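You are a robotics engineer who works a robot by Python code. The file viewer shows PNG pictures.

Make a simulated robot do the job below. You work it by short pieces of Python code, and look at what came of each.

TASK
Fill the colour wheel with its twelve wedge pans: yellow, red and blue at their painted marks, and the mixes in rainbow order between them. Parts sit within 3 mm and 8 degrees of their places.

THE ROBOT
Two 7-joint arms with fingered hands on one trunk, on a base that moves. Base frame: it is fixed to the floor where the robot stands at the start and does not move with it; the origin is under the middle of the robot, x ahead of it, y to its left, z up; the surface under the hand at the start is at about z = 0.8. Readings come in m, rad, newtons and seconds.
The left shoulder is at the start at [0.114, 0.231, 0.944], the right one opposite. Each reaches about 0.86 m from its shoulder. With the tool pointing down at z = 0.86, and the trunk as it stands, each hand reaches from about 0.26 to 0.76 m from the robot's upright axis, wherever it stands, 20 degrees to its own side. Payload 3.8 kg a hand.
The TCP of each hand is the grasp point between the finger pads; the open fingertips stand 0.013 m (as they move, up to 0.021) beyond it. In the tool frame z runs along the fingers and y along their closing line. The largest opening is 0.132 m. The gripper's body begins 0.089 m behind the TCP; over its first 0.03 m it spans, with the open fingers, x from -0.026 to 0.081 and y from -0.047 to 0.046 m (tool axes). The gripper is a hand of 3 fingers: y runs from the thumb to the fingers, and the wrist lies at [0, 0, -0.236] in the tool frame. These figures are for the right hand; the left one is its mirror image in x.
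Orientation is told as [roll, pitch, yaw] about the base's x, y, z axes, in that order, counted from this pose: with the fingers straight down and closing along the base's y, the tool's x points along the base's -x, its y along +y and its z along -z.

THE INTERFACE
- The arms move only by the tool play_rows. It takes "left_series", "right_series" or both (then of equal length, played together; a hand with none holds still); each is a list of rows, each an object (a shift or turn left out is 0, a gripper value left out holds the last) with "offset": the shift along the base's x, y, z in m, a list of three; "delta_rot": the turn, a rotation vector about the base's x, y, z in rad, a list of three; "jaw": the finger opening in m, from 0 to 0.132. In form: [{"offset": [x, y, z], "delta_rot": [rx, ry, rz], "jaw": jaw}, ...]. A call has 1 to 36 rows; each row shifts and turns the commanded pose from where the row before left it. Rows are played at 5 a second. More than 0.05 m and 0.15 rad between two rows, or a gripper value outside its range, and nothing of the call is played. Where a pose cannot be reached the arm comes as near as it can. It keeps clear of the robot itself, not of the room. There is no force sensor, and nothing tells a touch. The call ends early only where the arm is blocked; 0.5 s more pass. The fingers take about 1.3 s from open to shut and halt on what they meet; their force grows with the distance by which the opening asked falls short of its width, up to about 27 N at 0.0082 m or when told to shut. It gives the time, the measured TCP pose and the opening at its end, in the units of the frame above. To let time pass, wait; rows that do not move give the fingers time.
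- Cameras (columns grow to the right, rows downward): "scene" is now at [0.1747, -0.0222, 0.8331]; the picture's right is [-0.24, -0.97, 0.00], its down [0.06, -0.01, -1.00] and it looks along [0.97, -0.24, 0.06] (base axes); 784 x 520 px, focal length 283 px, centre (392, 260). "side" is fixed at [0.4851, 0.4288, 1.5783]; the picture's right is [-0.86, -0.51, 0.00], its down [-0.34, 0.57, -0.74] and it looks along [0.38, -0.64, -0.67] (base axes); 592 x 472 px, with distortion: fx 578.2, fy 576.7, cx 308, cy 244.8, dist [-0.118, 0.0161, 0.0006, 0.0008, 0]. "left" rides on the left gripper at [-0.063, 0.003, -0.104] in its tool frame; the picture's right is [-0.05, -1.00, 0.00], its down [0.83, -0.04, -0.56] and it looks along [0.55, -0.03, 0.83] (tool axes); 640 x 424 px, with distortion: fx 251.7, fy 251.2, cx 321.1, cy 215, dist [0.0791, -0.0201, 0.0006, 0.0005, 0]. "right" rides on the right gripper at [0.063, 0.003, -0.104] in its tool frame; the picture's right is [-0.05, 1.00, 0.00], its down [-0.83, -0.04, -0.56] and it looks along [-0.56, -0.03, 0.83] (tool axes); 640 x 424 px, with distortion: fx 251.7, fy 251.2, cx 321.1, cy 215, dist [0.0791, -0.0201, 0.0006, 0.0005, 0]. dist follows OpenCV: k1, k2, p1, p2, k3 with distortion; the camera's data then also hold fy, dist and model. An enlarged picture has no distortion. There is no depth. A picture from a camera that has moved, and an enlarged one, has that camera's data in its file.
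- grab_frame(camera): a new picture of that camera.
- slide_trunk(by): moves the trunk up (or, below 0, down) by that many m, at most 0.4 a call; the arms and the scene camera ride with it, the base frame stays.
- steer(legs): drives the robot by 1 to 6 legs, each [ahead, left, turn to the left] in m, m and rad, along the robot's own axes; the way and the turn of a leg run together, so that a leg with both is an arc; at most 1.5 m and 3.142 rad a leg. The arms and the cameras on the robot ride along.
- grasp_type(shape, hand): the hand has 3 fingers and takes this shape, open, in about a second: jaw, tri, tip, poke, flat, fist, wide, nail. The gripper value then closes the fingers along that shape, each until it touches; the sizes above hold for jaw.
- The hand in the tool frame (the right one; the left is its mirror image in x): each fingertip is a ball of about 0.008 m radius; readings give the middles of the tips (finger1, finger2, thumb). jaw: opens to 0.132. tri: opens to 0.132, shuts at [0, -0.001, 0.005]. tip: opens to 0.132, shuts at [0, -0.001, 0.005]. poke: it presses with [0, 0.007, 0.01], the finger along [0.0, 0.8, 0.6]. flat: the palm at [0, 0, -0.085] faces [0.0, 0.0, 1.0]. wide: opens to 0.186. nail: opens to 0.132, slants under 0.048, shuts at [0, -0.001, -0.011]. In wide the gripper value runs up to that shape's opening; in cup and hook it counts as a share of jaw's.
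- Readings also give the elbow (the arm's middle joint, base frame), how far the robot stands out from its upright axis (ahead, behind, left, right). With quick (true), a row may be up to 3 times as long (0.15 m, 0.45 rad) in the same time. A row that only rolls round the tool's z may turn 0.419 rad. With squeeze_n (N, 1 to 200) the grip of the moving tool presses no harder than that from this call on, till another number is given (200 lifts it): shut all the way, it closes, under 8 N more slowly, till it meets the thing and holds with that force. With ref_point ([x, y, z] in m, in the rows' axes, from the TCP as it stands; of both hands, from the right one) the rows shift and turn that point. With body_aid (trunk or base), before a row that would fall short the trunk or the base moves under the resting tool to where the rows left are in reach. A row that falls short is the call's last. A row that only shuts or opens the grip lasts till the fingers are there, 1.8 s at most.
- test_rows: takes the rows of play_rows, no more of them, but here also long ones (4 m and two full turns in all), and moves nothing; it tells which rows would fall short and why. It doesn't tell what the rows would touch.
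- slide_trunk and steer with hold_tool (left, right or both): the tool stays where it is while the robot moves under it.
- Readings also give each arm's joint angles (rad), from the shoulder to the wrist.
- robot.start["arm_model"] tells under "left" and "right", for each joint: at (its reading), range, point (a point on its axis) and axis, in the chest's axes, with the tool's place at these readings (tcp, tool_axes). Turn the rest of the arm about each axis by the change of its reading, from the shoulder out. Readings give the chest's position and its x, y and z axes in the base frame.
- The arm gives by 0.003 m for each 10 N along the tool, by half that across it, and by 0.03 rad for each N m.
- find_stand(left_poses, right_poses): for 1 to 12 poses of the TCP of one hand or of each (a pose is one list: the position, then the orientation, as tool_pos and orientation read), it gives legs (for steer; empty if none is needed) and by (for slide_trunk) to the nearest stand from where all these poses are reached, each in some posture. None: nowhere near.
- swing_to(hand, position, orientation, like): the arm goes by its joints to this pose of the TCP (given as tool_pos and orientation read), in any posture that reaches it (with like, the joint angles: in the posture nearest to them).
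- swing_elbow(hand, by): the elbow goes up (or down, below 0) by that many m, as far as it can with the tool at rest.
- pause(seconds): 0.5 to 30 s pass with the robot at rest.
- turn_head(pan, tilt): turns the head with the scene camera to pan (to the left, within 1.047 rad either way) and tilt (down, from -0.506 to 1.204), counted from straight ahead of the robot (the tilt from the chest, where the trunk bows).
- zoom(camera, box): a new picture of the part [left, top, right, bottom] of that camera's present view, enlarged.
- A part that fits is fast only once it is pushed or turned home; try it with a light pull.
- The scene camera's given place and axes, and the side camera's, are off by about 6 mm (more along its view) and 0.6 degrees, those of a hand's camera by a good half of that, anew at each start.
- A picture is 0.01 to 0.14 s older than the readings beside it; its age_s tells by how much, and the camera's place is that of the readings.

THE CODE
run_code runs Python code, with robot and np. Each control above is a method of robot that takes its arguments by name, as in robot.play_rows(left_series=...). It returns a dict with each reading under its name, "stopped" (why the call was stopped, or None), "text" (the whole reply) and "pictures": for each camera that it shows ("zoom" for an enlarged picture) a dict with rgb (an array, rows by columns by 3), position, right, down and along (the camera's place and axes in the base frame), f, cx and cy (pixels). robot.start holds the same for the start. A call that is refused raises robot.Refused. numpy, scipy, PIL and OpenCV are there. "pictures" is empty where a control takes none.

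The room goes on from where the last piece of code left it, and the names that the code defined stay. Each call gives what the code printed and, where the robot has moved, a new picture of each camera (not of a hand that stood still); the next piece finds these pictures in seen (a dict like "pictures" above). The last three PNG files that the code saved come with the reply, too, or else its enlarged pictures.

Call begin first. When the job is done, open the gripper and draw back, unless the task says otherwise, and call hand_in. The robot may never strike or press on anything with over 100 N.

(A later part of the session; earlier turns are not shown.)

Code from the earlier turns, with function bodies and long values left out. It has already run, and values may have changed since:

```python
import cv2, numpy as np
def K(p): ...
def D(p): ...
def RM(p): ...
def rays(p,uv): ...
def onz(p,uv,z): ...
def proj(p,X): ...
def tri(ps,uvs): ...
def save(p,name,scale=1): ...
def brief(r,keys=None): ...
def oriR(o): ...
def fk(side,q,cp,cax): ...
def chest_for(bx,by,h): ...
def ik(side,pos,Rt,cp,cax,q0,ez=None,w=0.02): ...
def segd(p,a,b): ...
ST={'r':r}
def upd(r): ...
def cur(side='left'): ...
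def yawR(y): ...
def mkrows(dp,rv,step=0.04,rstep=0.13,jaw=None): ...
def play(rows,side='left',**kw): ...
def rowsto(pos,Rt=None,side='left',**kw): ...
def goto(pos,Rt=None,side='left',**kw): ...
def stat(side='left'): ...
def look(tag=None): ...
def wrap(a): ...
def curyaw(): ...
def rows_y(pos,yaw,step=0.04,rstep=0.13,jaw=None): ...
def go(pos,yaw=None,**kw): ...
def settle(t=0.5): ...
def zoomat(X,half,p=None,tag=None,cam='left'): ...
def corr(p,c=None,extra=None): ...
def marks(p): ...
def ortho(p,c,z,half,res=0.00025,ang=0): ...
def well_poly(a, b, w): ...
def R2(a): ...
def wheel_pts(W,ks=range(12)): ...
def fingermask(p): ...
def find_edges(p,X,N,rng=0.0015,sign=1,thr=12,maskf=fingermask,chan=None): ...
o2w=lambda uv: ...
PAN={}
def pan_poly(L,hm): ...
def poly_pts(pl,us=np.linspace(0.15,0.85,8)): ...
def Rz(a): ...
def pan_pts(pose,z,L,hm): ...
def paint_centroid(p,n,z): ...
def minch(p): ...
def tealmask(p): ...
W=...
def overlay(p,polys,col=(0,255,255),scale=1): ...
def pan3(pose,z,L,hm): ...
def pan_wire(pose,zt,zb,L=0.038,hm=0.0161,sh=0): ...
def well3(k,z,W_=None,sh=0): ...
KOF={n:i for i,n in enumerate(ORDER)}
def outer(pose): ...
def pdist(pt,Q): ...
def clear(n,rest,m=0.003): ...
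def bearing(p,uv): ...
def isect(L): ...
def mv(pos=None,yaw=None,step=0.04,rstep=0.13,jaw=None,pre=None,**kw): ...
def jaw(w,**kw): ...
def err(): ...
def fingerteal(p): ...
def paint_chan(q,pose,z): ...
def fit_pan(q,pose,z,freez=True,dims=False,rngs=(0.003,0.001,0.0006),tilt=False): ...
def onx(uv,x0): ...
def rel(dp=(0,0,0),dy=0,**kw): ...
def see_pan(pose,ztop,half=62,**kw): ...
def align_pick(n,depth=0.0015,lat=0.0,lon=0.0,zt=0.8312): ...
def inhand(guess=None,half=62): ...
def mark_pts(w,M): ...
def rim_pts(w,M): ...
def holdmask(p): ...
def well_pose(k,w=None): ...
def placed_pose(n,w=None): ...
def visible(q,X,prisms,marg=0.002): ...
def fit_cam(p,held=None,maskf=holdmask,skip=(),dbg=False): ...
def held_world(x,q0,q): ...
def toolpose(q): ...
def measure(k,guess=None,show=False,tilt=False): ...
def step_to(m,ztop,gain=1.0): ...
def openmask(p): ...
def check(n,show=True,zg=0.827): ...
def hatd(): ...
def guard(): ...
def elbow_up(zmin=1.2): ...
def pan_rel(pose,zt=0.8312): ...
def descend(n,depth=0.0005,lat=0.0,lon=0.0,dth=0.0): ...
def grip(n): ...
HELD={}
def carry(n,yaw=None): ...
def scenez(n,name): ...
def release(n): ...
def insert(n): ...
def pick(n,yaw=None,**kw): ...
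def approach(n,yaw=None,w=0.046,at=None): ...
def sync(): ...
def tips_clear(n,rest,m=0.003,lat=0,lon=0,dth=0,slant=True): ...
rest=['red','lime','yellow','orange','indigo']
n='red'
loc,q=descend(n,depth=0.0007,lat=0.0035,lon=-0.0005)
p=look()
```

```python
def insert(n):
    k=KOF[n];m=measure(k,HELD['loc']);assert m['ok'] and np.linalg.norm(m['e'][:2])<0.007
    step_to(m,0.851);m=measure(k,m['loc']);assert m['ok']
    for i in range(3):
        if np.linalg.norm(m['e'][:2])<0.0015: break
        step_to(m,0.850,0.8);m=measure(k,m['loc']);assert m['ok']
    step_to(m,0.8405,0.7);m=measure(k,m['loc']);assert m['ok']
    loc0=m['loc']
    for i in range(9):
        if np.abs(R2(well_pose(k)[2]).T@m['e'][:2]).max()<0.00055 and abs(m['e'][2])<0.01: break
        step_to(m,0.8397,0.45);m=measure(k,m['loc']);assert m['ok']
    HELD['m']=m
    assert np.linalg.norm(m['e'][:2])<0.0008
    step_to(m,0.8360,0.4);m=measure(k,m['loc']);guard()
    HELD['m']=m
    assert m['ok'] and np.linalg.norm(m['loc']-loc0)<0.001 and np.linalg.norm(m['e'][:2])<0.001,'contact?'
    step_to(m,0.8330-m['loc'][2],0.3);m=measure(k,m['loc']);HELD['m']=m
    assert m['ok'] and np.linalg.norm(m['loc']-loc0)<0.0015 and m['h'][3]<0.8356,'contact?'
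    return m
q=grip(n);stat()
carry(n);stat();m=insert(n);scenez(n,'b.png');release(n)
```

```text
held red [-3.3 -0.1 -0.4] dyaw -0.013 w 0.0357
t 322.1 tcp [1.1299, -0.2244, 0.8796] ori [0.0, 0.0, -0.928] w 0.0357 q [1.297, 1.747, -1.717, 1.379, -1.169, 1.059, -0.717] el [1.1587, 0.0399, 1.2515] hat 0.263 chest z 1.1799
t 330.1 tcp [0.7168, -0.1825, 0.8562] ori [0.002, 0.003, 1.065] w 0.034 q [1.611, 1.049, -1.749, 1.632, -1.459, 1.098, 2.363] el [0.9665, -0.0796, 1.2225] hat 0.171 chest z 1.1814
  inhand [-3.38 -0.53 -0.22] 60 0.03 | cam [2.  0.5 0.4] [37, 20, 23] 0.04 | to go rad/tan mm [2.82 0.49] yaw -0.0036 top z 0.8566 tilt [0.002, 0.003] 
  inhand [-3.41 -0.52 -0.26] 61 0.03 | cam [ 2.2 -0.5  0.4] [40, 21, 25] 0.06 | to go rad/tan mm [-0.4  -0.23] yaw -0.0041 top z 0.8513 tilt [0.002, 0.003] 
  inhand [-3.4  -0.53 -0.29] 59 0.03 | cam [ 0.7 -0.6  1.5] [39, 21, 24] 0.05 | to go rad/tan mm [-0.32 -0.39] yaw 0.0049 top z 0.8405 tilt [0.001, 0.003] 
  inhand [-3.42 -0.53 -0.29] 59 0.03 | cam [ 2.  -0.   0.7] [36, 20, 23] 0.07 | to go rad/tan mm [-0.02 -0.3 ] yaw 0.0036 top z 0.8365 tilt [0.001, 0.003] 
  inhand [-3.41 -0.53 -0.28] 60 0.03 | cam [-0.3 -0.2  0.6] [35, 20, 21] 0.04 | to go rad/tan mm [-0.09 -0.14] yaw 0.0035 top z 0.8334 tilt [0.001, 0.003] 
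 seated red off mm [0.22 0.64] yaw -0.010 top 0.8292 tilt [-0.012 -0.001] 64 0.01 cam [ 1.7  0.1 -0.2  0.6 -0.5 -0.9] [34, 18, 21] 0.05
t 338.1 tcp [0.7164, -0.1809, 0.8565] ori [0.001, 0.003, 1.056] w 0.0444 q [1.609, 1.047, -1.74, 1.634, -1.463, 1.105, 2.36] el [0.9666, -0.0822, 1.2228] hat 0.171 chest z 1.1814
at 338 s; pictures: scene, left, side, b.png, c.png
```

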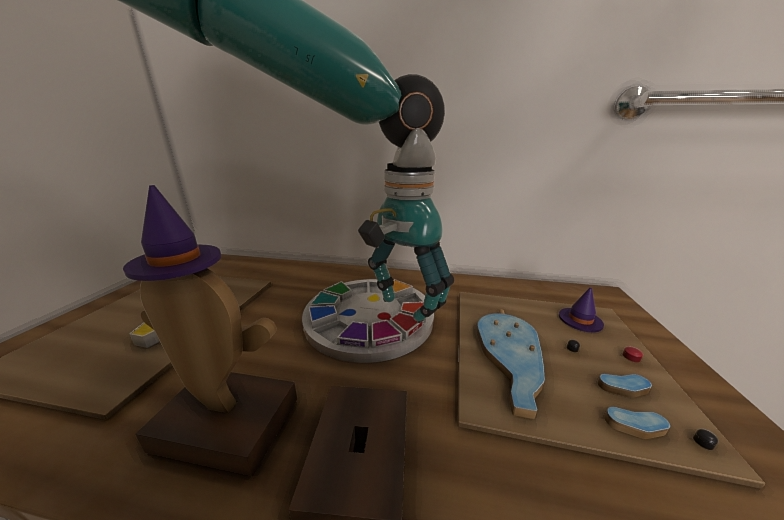

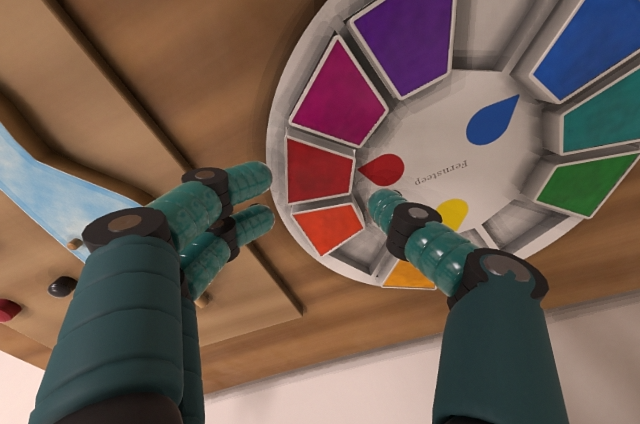

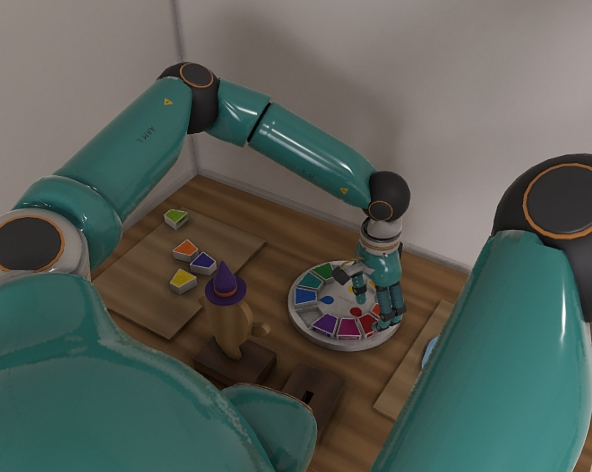

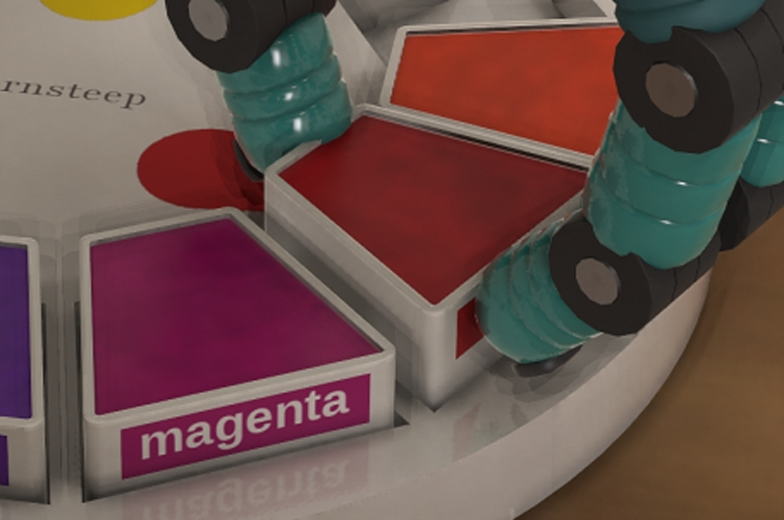

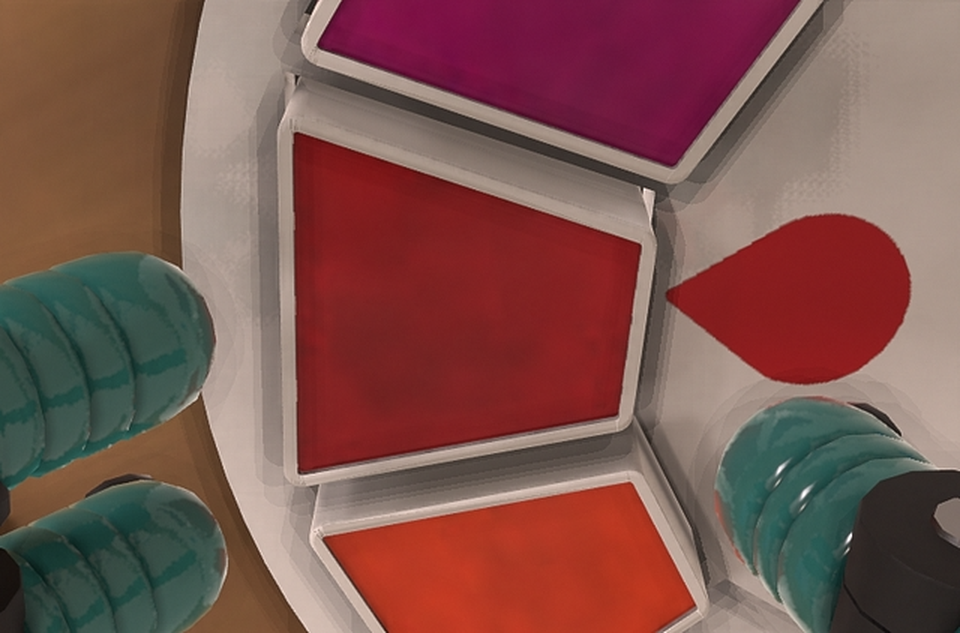

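```python
sync();n='lime';pick(n,depth=0.0007)
carry(n);stat();m=insert(n);scenez(n,'b.png');release(n)
```

```text
err mm [ 2.  -0.6 -0.5] tilt [0.001, 0.003] dyaw -0.0077
t 344.7 tcp [1.1911, -0.2338, 0.862] ori [0.003, 0.0, 1.581] w 0.0445 q [1.244, 1.674, -1.819, 1.112, -0.976, 1.037, 1.515] el [1.1497, 0.029, 1.2376] hat 0.260 chest z 1.1817
  pan in tool [ 0.3 -3.8 32.4] dyaw -0.002
  pan in tool [-0.1 -1.  16. ] dyaw -0.001
  pan in tool [-0.  -1.  16.2] dyaw -0.004
  at grip [ 0.5 -1.1 -0.3] dyaw -0.003
  held lime [ 0.8  0.3 -0.2] dyaw -0.008 w 0.034
t 351.6 tcp [1.1936, -0.2331, 0.8808] ori [0.002, 0.0, 1.581] w 0.034 q [1.258, 1.702, -1.789, 1.119, -1.0, 1.079, 1.518] el [1.1557, 0.0318, 1.2445] hat 0.263 chest z 1.1817
t 363.8 tcp [0.8145, -0.2749, 0.8557] ori [0.002, 0.004, -2.598] w 0.034 q [1.473, 1.138, -1.625, 1.309, -1.389, 1.178, -1.735] el [1.0045, -0.0751, 1.2017] hat 0.185 chest z 1.1813
  inhand [ 0.8   0.27 -0.06] 64 0.03 | cam [-0.   0.8 -0.3] [36, 16, 30] 0.05 | to go rad/tan mm [ 1.27 -0.05] yaw -0.0051 top z 0.8568 tilt [0.002, 0.004] 
  inhand [ 0.83  0.27 -0.01] 64 0.03 | cam [-0.6  2.2  1.1] [36, 16, 28] 0.06 | to go rad/tan mm [-0.29  0.41] yaw -0.0045 top z 0.8511 tilt [0.002, 0.004] 
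  inhand [0.84 0.27 0.  ] 64 0.03 | cam [-0.8 -0.1  1. ] [36, 17, 23] 0.06 | to go rad/tan mm [-0.3  0. ] yaw 0.0068 top z 0.8409 tilt [0.004, 0.002] 
  inhand [ 0.52  0.16 -0.5 ] 64 0.03 | cam [-1.   1.2 -0.2] [36, 15, 20] 0.05 | to go rad/tan mm [-0.21  0.24] yaw 0.0043 top z 0.8361 tilt [0.004, 0.004] 
  inhand [ 0.4   0.11 -0.73] 64 0.03 | cam [-1.1  0.8  1. ] [36, 15, 20] 0.06 | to go rad/tan mm [-0.16  0.34] yaw 0.0060 top z 0.8343 tilt [0.004, 0.004] 
 seated lime off mm [-0.47  0.17] yaw -0.000 top 0.8297 tilt [-0.001 -0.004] 64 0.02 cam [-0.7  2.3  1.  -3.8 -1.9 -2.3] [35, 14, 20] 0.06
t 371.6 tcp [0.8151, -0.2764, 0.8563] ori [0.004, 0.002, -2.608] w 0.045 q [1.468, 1.14, -1.614, 1.306, -1.391, 1.185, -1.747] el [1.0053, -0.073, 1.199] hat 0.186 chest z 1.1813
at 372 s; pictures: scene, left, side, a.png, b.png, c.png
```

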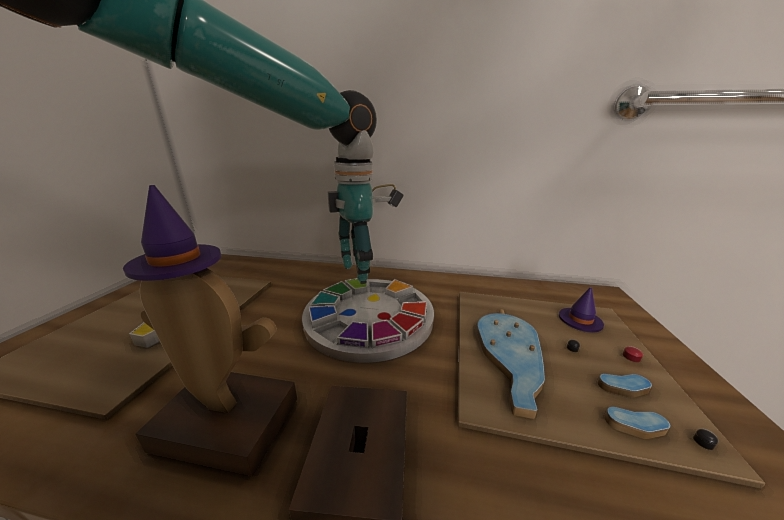

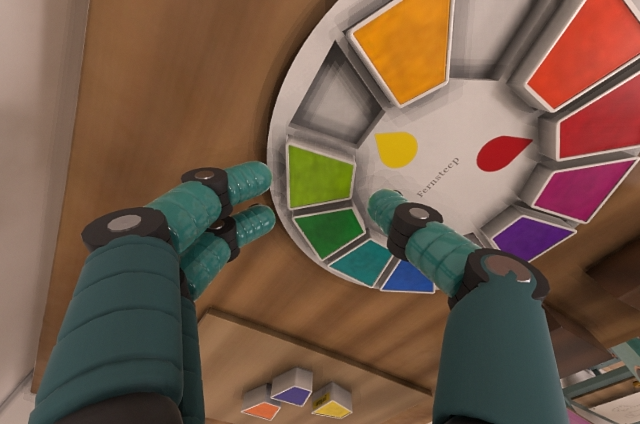

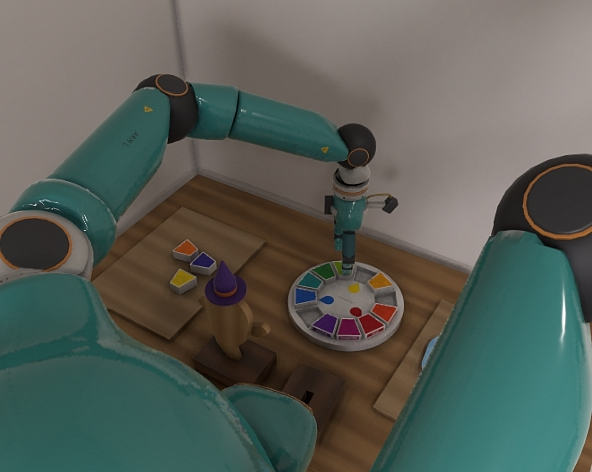

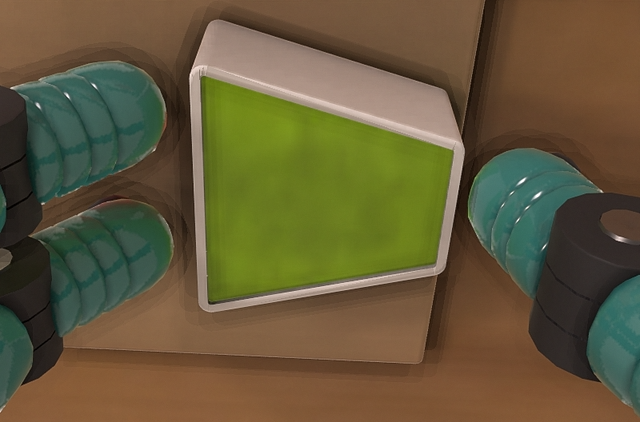

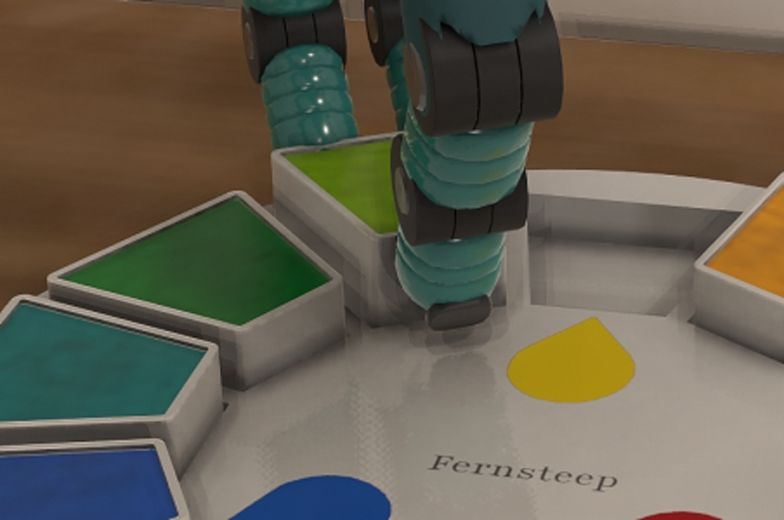

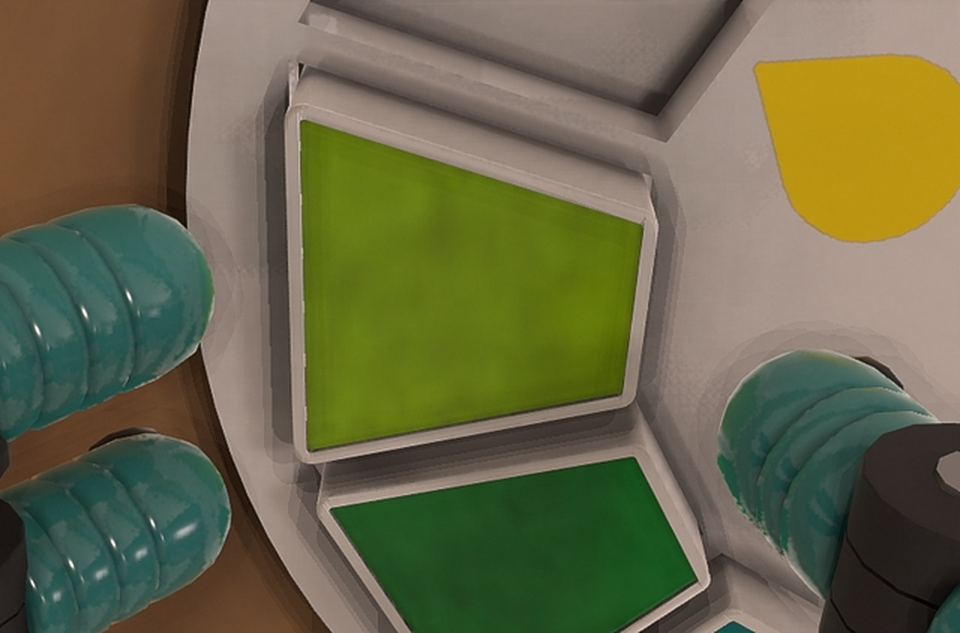

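```python
sync();n='orange'
def side_target(c):
    a=c[2]+np.radians(105);nn=np.array([np.cos(a),np.sin(a)]);tt=np.array([np.cos(a-np.pi/2),np.sin(a-np.pi/2)])
    fc=c[:2]+R2(c[2])@[0,0.0162]
    return fc-nn*0.0175-tt*0.003,wrap(a-np.pi/2)
g,yw=side_target(PAN[n]);print(g,yw)
approach(n,yaw=yw,at=g);stat()
for h in (0.017,0.0):
    x,t,Rt,loc,dy,q=pan_rel(PAN[n]);PAN[n]=x[:3].copy();g,yw=side_target(x[:3])
    d=np.array([g[0],g[1],x[3]-0.002+h])-t;print(x[:4],d)
    rel(d,wrap(yw-np.arctan2(Rt[1,1],Rt[0,1])+np.pi/2),step=0.008);settle()
x,t,Rt,loc,dy,q=pan_rel(PAN[n]);print(loc,dy)
p=look();save(zoomat([*PAN[n][:2],0.83],100,p),'a.png',1.5)
```

```text
err mm [-0.6 -0.8 -0.7] tilt [0.004, 0.002] dyaw -0.0007
[ 1.104  -0.1663] 0.19293048258956258
t 379.1 tcp [1.1047, -0.165, 0.8626] ori [-0.002, -0.005, 0.196] w 0.0451 q [1.292, 1.862, -1.77, 1.689, -1.299, 0.942, 0.606] el [1.1787, 0.072, 1.2678] hat 0.273 chest z 1.1817
[ 1.1017 -0.1638 -0.0678  0.8323] [ 0.0002 -0.0016 -0.016 ]
[ 1.1028 -0.1646 -0.0666  0.8306] [ 0.0007  0.0004 -0.018 ]
[ 0.002   0.0021 -0.0018] -1.8325690538869632
at 382 s; pictures: scene, left, side, a.png
```

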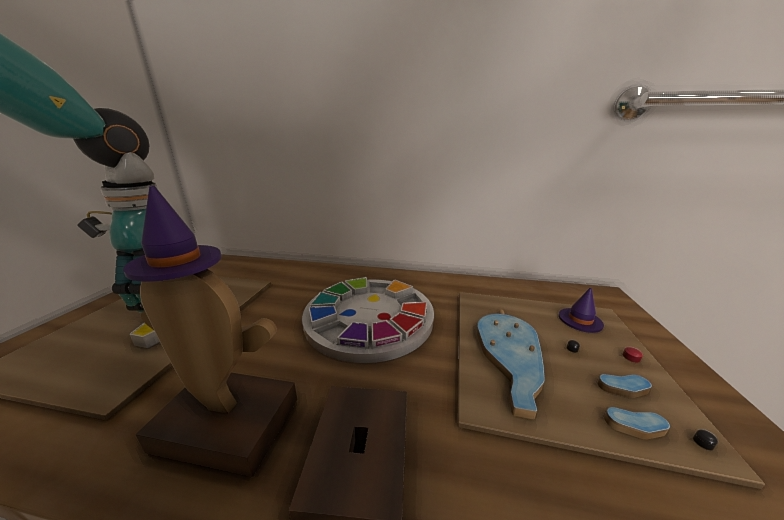

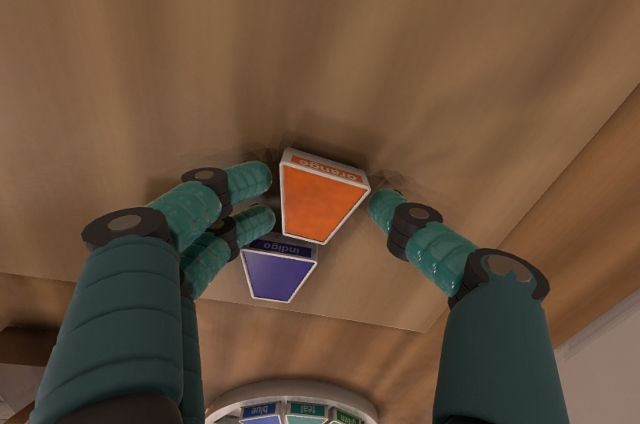

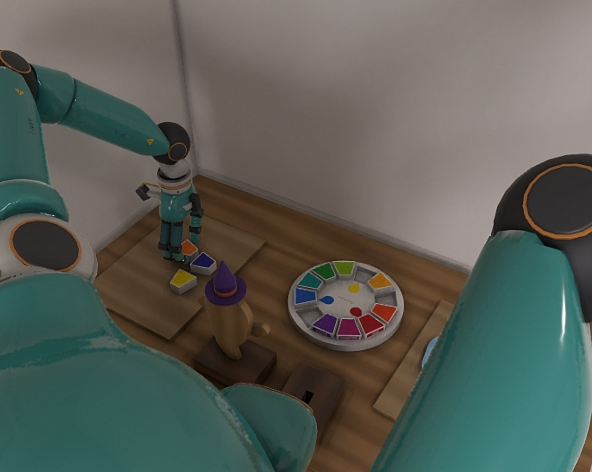

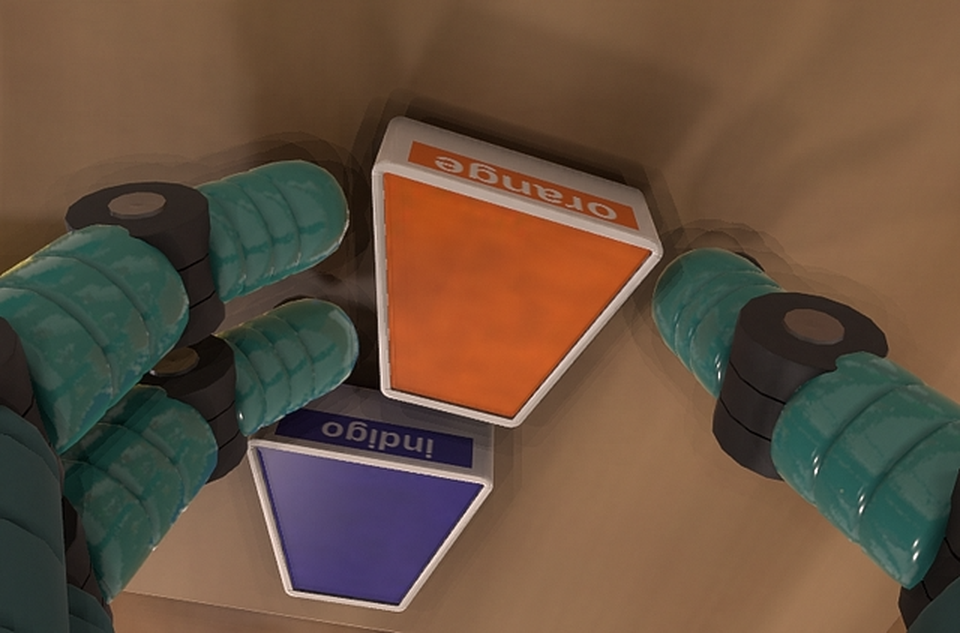

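```python
jaw(0.0,squeeze_n=8);settle();print(ST['r']['left_grip_width'],ST['r']['left_fingertips'])
x,t,Rt,loc,dy,q=pan_rel(PAN[n]);print(x[:4],loc,dy);z0=t[2]
rel([0,0,0.005],step=0.003);settle()
x,t,Rt,loc,dy,q=pan_rel(x[:3],x[3]+0.005);print(x[:4],loc,dy);save(q,'a.png',1.3)
print(fit_pan(q,x[:3],x[3],tilt=True))
```

```text
0.0312 [[-0.0117, 0.0246, 0.005], [0.0119, 0.0225, 0.0045], [-0.0002, -0.0243, 0.0035]]
[ 1.1057 -0.1661  0.0239  0.8317] [-0.0002  0.001  -0.0027] -1.7415418897496766
[ 1.1051 -0.1663  0.0246  0.837 ] [-0.0001  0.0011 -0.0026] -1.740980816450615
(array([ 1.1049, -0.1662,  0.034 ,  0.8368,  0.0355,  0.0148, -0.0294,  0.0051]), 64, 0.0341863165058929)
at 385 s; pictures: scene, left, side, a.png
```

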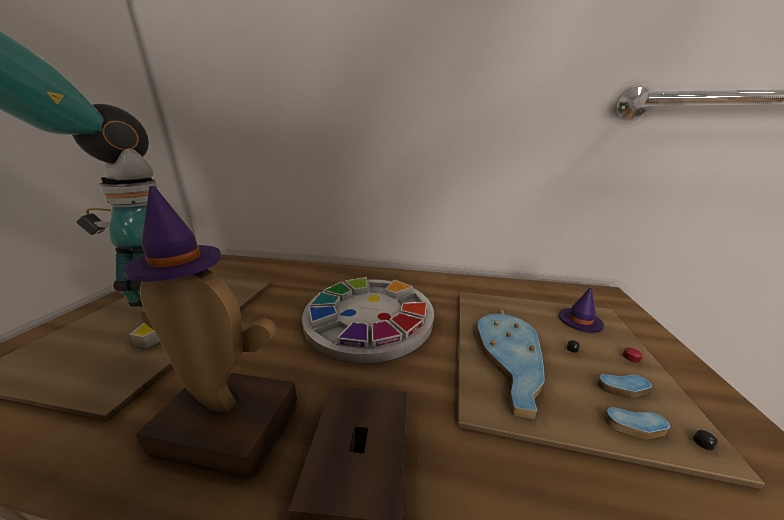

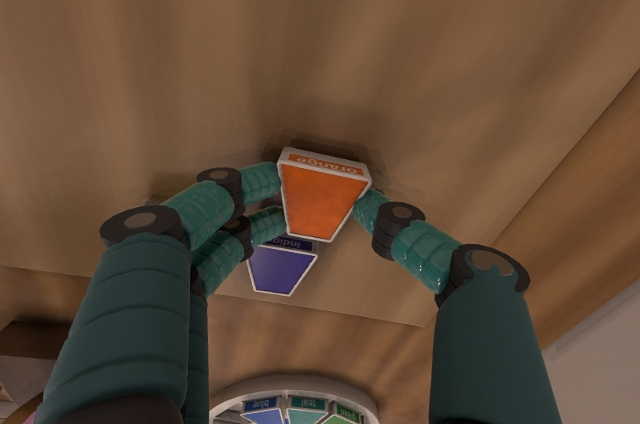

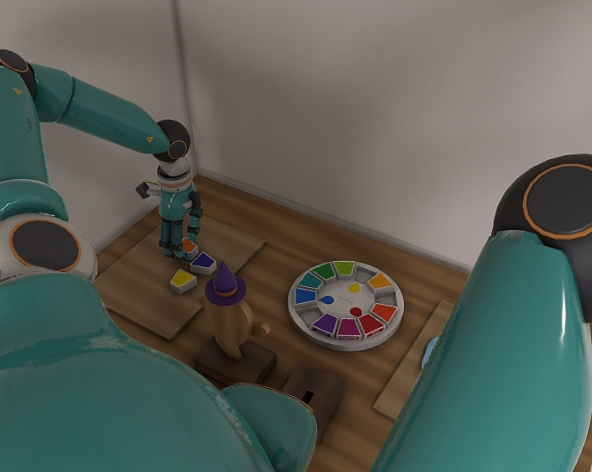

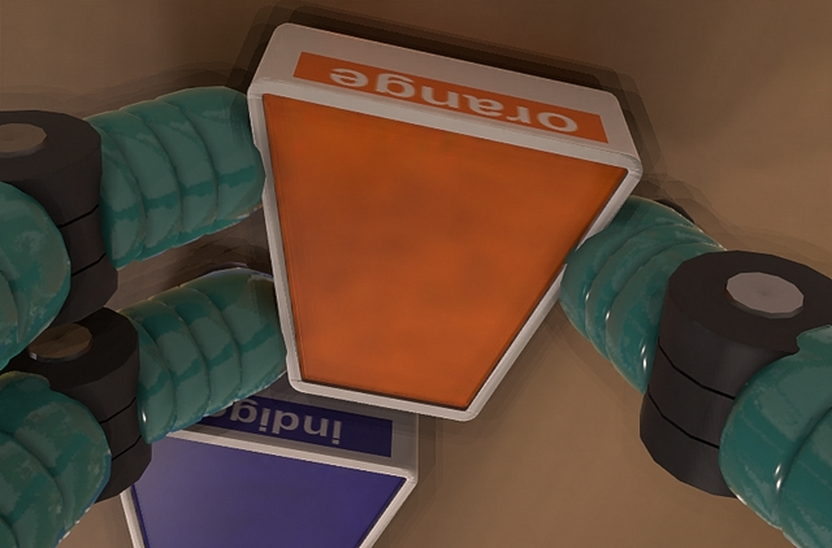

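```python
rel([0.04,-0.02,0],step=0.012);settle()
x,t,Rt,loc,dy,q=pan_rel(x[:3]+[0.04,-0.02,0],x[3]);print(x[:4],loc)
rel([0,0,0.8314-x[3]],step=0.003);settle()
jaw(0.046);settle();rel([0,0,0.03],step=0.008);settle()
x,t,Rt,loc,dy,q=pan_rel(x[:3]);print(x[:4]);PAN['orange']=x[:3].copy()
rest=['yellow','orange','indigo'];print(tips_clear('indigo',rest),tips_clear('orange',rest))
sync();n='indigo';pick(n,depth=0.0007)
```

```text
[ 1.1443 -0.1865  0.0241  0.8365] [-0.0003  0.001  -0.0028]
[ 1.1437 -0.1867  0.0378  0.8318]
(0.018091128204657907, 'yellow') (0.03455440538070126, 'indigo')
err mm [2.  0.  1.1] tilt [0.004, 0.0] dyaw 0.0019
t 397.2 tcp [1.049, -0.1542, 0.8622] ori [0.004, -0.001, -1.554] w 0.0452 q [1.236, 1.857, -1.625, 1.854, -1.414, 0.97, -0.92] el [1.1718, 0.0638, 1.2633] hat 0.238 chest z 1.1785
  pan in tool [ 0.1  2.3 31.2] dyaw -0.003
  pan in tool [ 0.  -1.2 16.8] dyaw -0.003
  pan in tool [ 0.  -1.2 16.8] dyaw -0.003
  at grip [-0.2 -1.  -0.4] dyaw 0.006
  held indigo [ 0.2 -0.4  0.3] dyaw -0.003 w 0.0333
t 404.1 tcp [1.0529, -0.1527, 0.8803] ori [0.003, -0.001, -1.565] w 0.0333 q [1.232, 1.892, -1.58, 1.862, -1.391, 1.012, -0.948] el [1.1716, 0.0689, 1.2687] hat 0.241 chest z 1.1785
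at 404 s; pictures: scene, left, side, a.png
```

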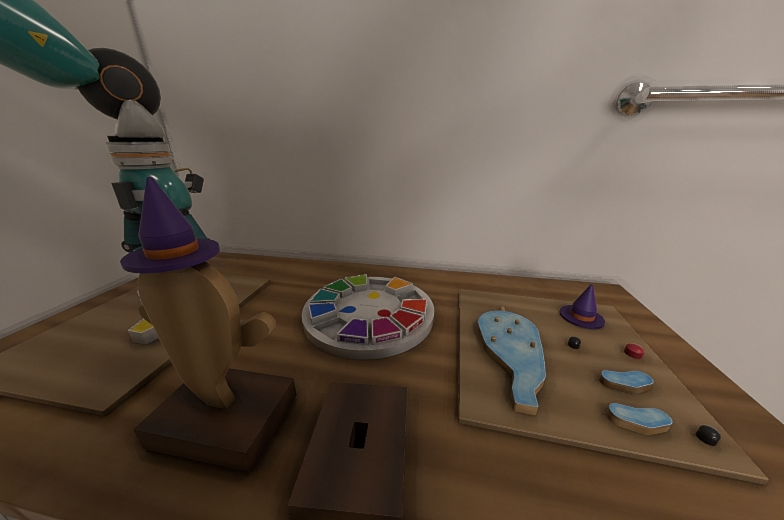

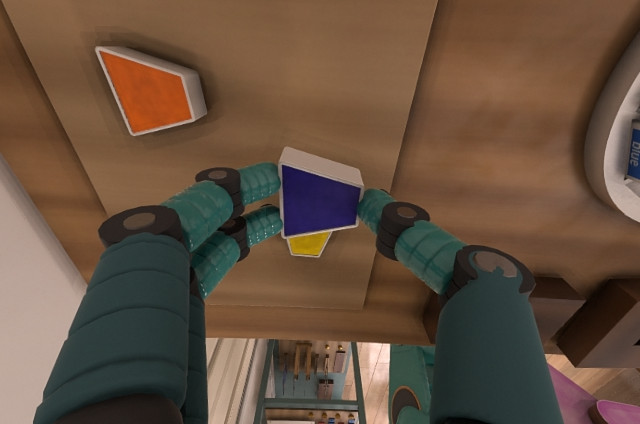

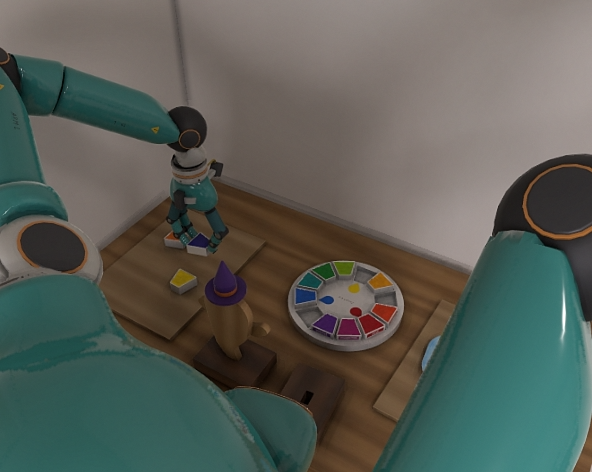

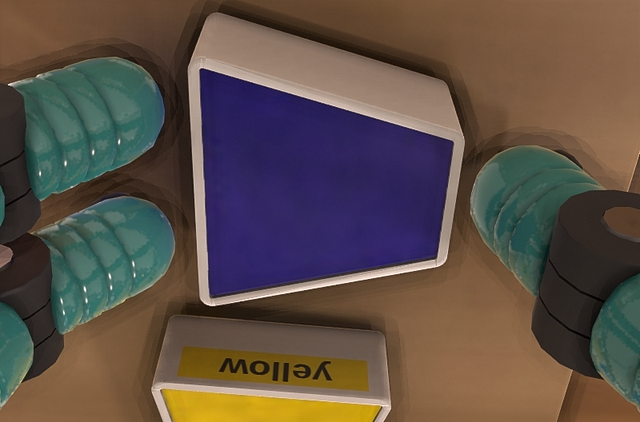

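```python
carry(n);stat();m=insert(n);scenez(n,'b.png');release(n)
```

```text
t 410.6 tcp [0.8147, -0.15, 0.8558] ori [0.004, 0.001, -0.515] w 0.0336 q [1.438, 1.358, -1.58, 1.913, -1.592, 1.15, 0.775] el [1.0626, -0.0492, 1.2132] hat 0.146 chest z 1.1779
  inhand [-0.21 -0.49 -0.54] 64 0.03 | cam [-0.1 -0.5  0.3] [36, 20, 20] 0.05 | to go rad/tan mm [ 0.89 -1.99] yaw 0.0010 top z 0.8570 tilt [0.004, 0.001] 
  inhand [-0.18 -0.48 -0.49] 63 0.04 | cam [ 0.2 -0.4  1. ] [36, 20, 14] 0.05 | to go rad/tan mm [-0.03  0.21] yaw 0.0006 top z 0.8510 tilt [0.004, 0.001] 
  inhand [-0.26 -0.5  -0.64] 63 0.03 | cam [ 0.4 -1.4  1. ] [36, 20, 13] 0.05 | to go rad/tan mm [ 0.22 -0.1 ] yaw 0.0006 top z 0.8407 tilt [0.005, 0.0] 
  inhand [-0.22 -0.49 -0.57] 64 0.04 | cam [ 0.4 -1.2  0.1] [36, 19, 12] 0.06 | to go rad/tan mm [ 0.24 -0.17] yaw 0.0006 top z 0.8367 tilt [0.005, 0.0] 
  inhand [-0.47 -0.72 -1.05] 64 0.03 | cam [-0.   0.5  0.1] [36, 18, 12] 0.06 | to go rad/tan mm [0.41 0.11] yaw -0.0015 top z 0.8341 tilt [0.005, 0.0] 
 seated indigo off mm [-0.38  0.3 ] yaw -0.000 top 0.8293 tilt [-0.002  0.   ] 64 0.02 cam [ 1.1 -1.   1.6 -0.3  0.5 -0.2] [35, 17, 16] 0.05
t 418.4 tcp [0.8159, -0.1509, 0.8564] ori [0.004, 0.0, -0.514] w 0.0445 q [1.454, 1.367, -1.597, 1.918, -1.587, 1.141, 0.771] el [1.0657, -0.0459, 1.2185] hat 0.146 chest z 1.1775
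at 418 s; pictures: scene, left, side, b.png, c.png
```

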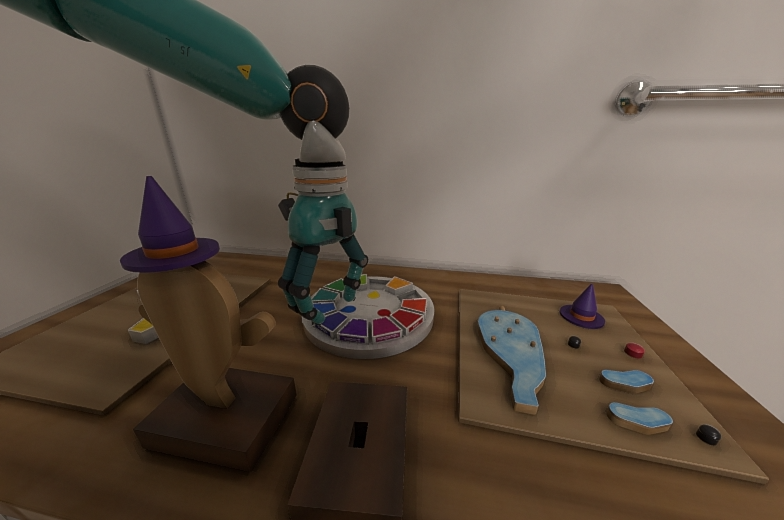

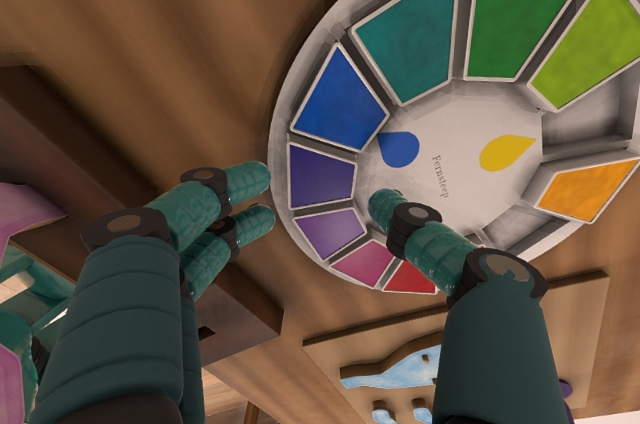

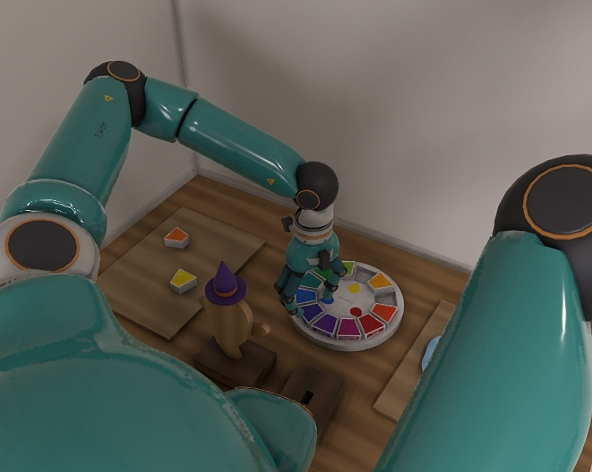

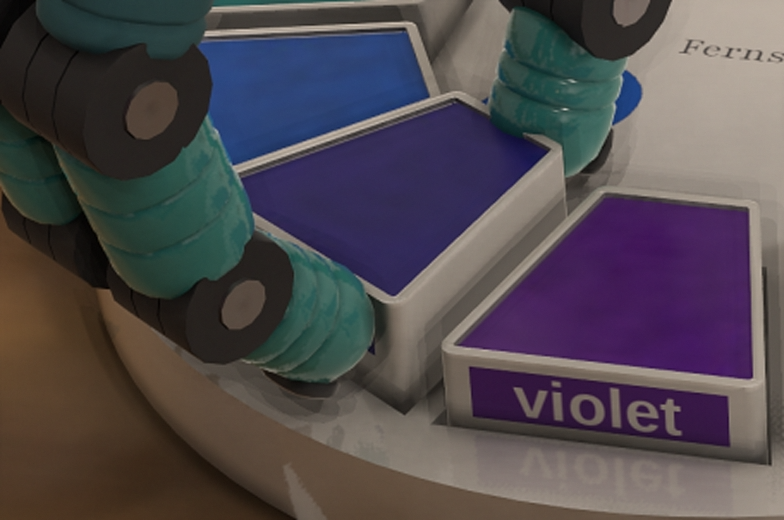

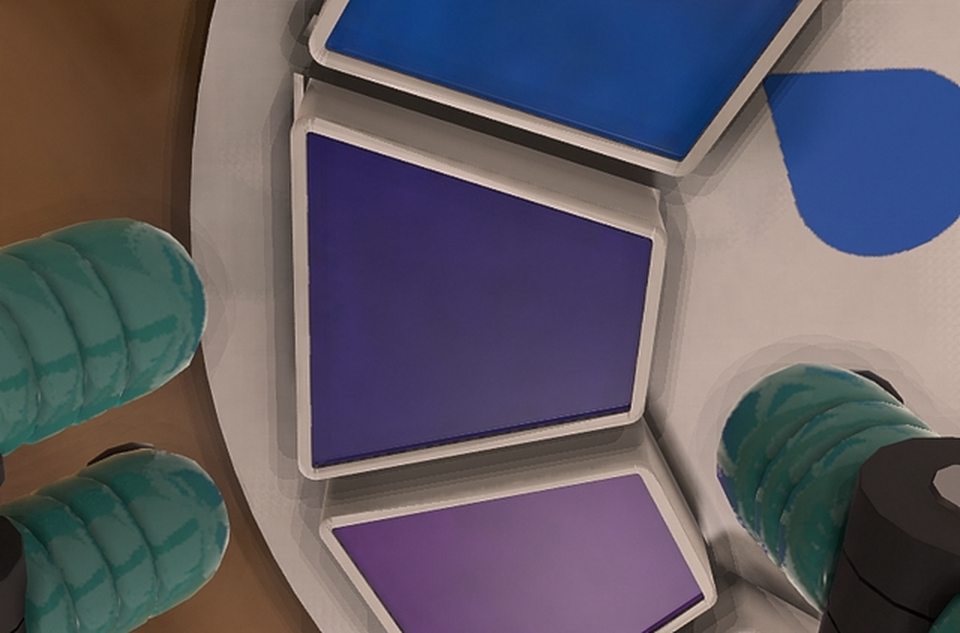

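```python
sync();n='yellow';pick(n,yaw=PAN[n][2]-np.pi/2,depth=0.0007)
carry(n,yaw=W[3]-np.pi/2-HELD['dy']);stat();m=insert(n);scenez(n,'b.png');release(n)
```

```text
err mm [-1.6  0.9 -0.1] tilt [0.004, 0.0] dyaw -0.0017
t 427.9 tcp [1.0595, -0.0945, 0.8629] ori [0.003, 0.002, 3.1] w 0.0445 q [1.166, 1.998, -1.635, 2.056, -1.484, 0.894, -2.484] el [1.1855, 0.1052, 1.2828] hat 0.215 chest z 1.179
  pan in tool [ 0.4 -0.4 31.6] dyaw -0.006
  pan in tool [ 0.  -0.4 16.5] dyaw 0.002
  pan in tool [ 0.  -0.4 16.5] dyaw 0.003
  at grip [ 0.9 -0.2 -1.4] dyaw 0.002
  held yellow [ 2.   0.3 -0.2] dyaw -0.004 w 0.0345
t 435.2 tcp [1.0589, -0.0933, 0.8793] ori [0.002, 0.001, 3.092] w 0.0345 q [1.159, 2.033, -1.585, 2.073, -1.454, 0.934, -2.506] el [1.1888, 0.1111, 1.2898] hat 0.215 chest z 1.179
t 441.2 tcp [0.7798, -0.2835, 0.8559] ori [0.004, 0.001, -3.126] w 0.0345 q [1.447, 1.059, -1.494, 1.243, -1.457, 1.257, -2.231] el [0.983, -0.0811, 1.1811] hat 0.162 chest z 1.1771
  inhand [ 1.37  0.1  -1.85] 57 0.04 | cam [-0.6  1.6  0.5] [34, 16, 12] 0.05 | to go rad/tan mm [2.19 0.41] yaw -0.0067 top z 0.8588 tilt [0.004, 0.001] 
  inhand [ 1.75 -0.09 -0.73] 62 0.04 | cam [0.1 1.5 1.2] [36, 17, 12] 0.06 | to go rad/tan mm [ 0.54 -0.35] yaw -0.0069 top z 0.8498 tilt [0.002, 0.001] 
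  inhand [ 1.76 -0.1  -0.72] 64 0.04 | cam [0.8 1.6 1. ] [31, 16, 12] 0.05 | to go rad/tan mm [-0.42  0.45] yaw 0.0012 top z 0.8406 tilt [0.001, 0.0] 
  inhand [ 1.8  -0.09 -0.66] 64 0.03 | cam [0.5 2.1 0.8] [30, 16, 12] 0.06 | to go rad/tan mm [-0.28 -0.15] yaw 0.0007 top z 0.8359 tilt [0.002, 0.0] 
  inhand [ 1.64 -0.14 -0.95] 64 0.03 | cam [0.5 1.5 0.3] [30, 15, 12] 0.05 | to go rad/tan mm [-0.16 -0.26] yaw 0.0030 top z 0.8340 tilt [0.001, 0.0] 
 seated yellow off mm [-0.37  0.11] yaw -0.001 top 0.8297 tilt [-0.014  0.006] 64 0.02 cam [ 0.7  1.3  0.2 -1.   1.2  0.9] [29, 14, 12] 0.05
t 449.1 tcp [0.7783, -0.2852, 0.8572] ori [0.002, 0.0, -3.134] w 0.0457 q [1.445, 1.056, -1.485, 1.229, -1.459, 1.264, -2.248] el [0.9828, -0.0837, 1.1774] hat 0.161 chest z 1.1771
at 449 s; pictures: scene, left, side, a.png, b.png, c.png
```

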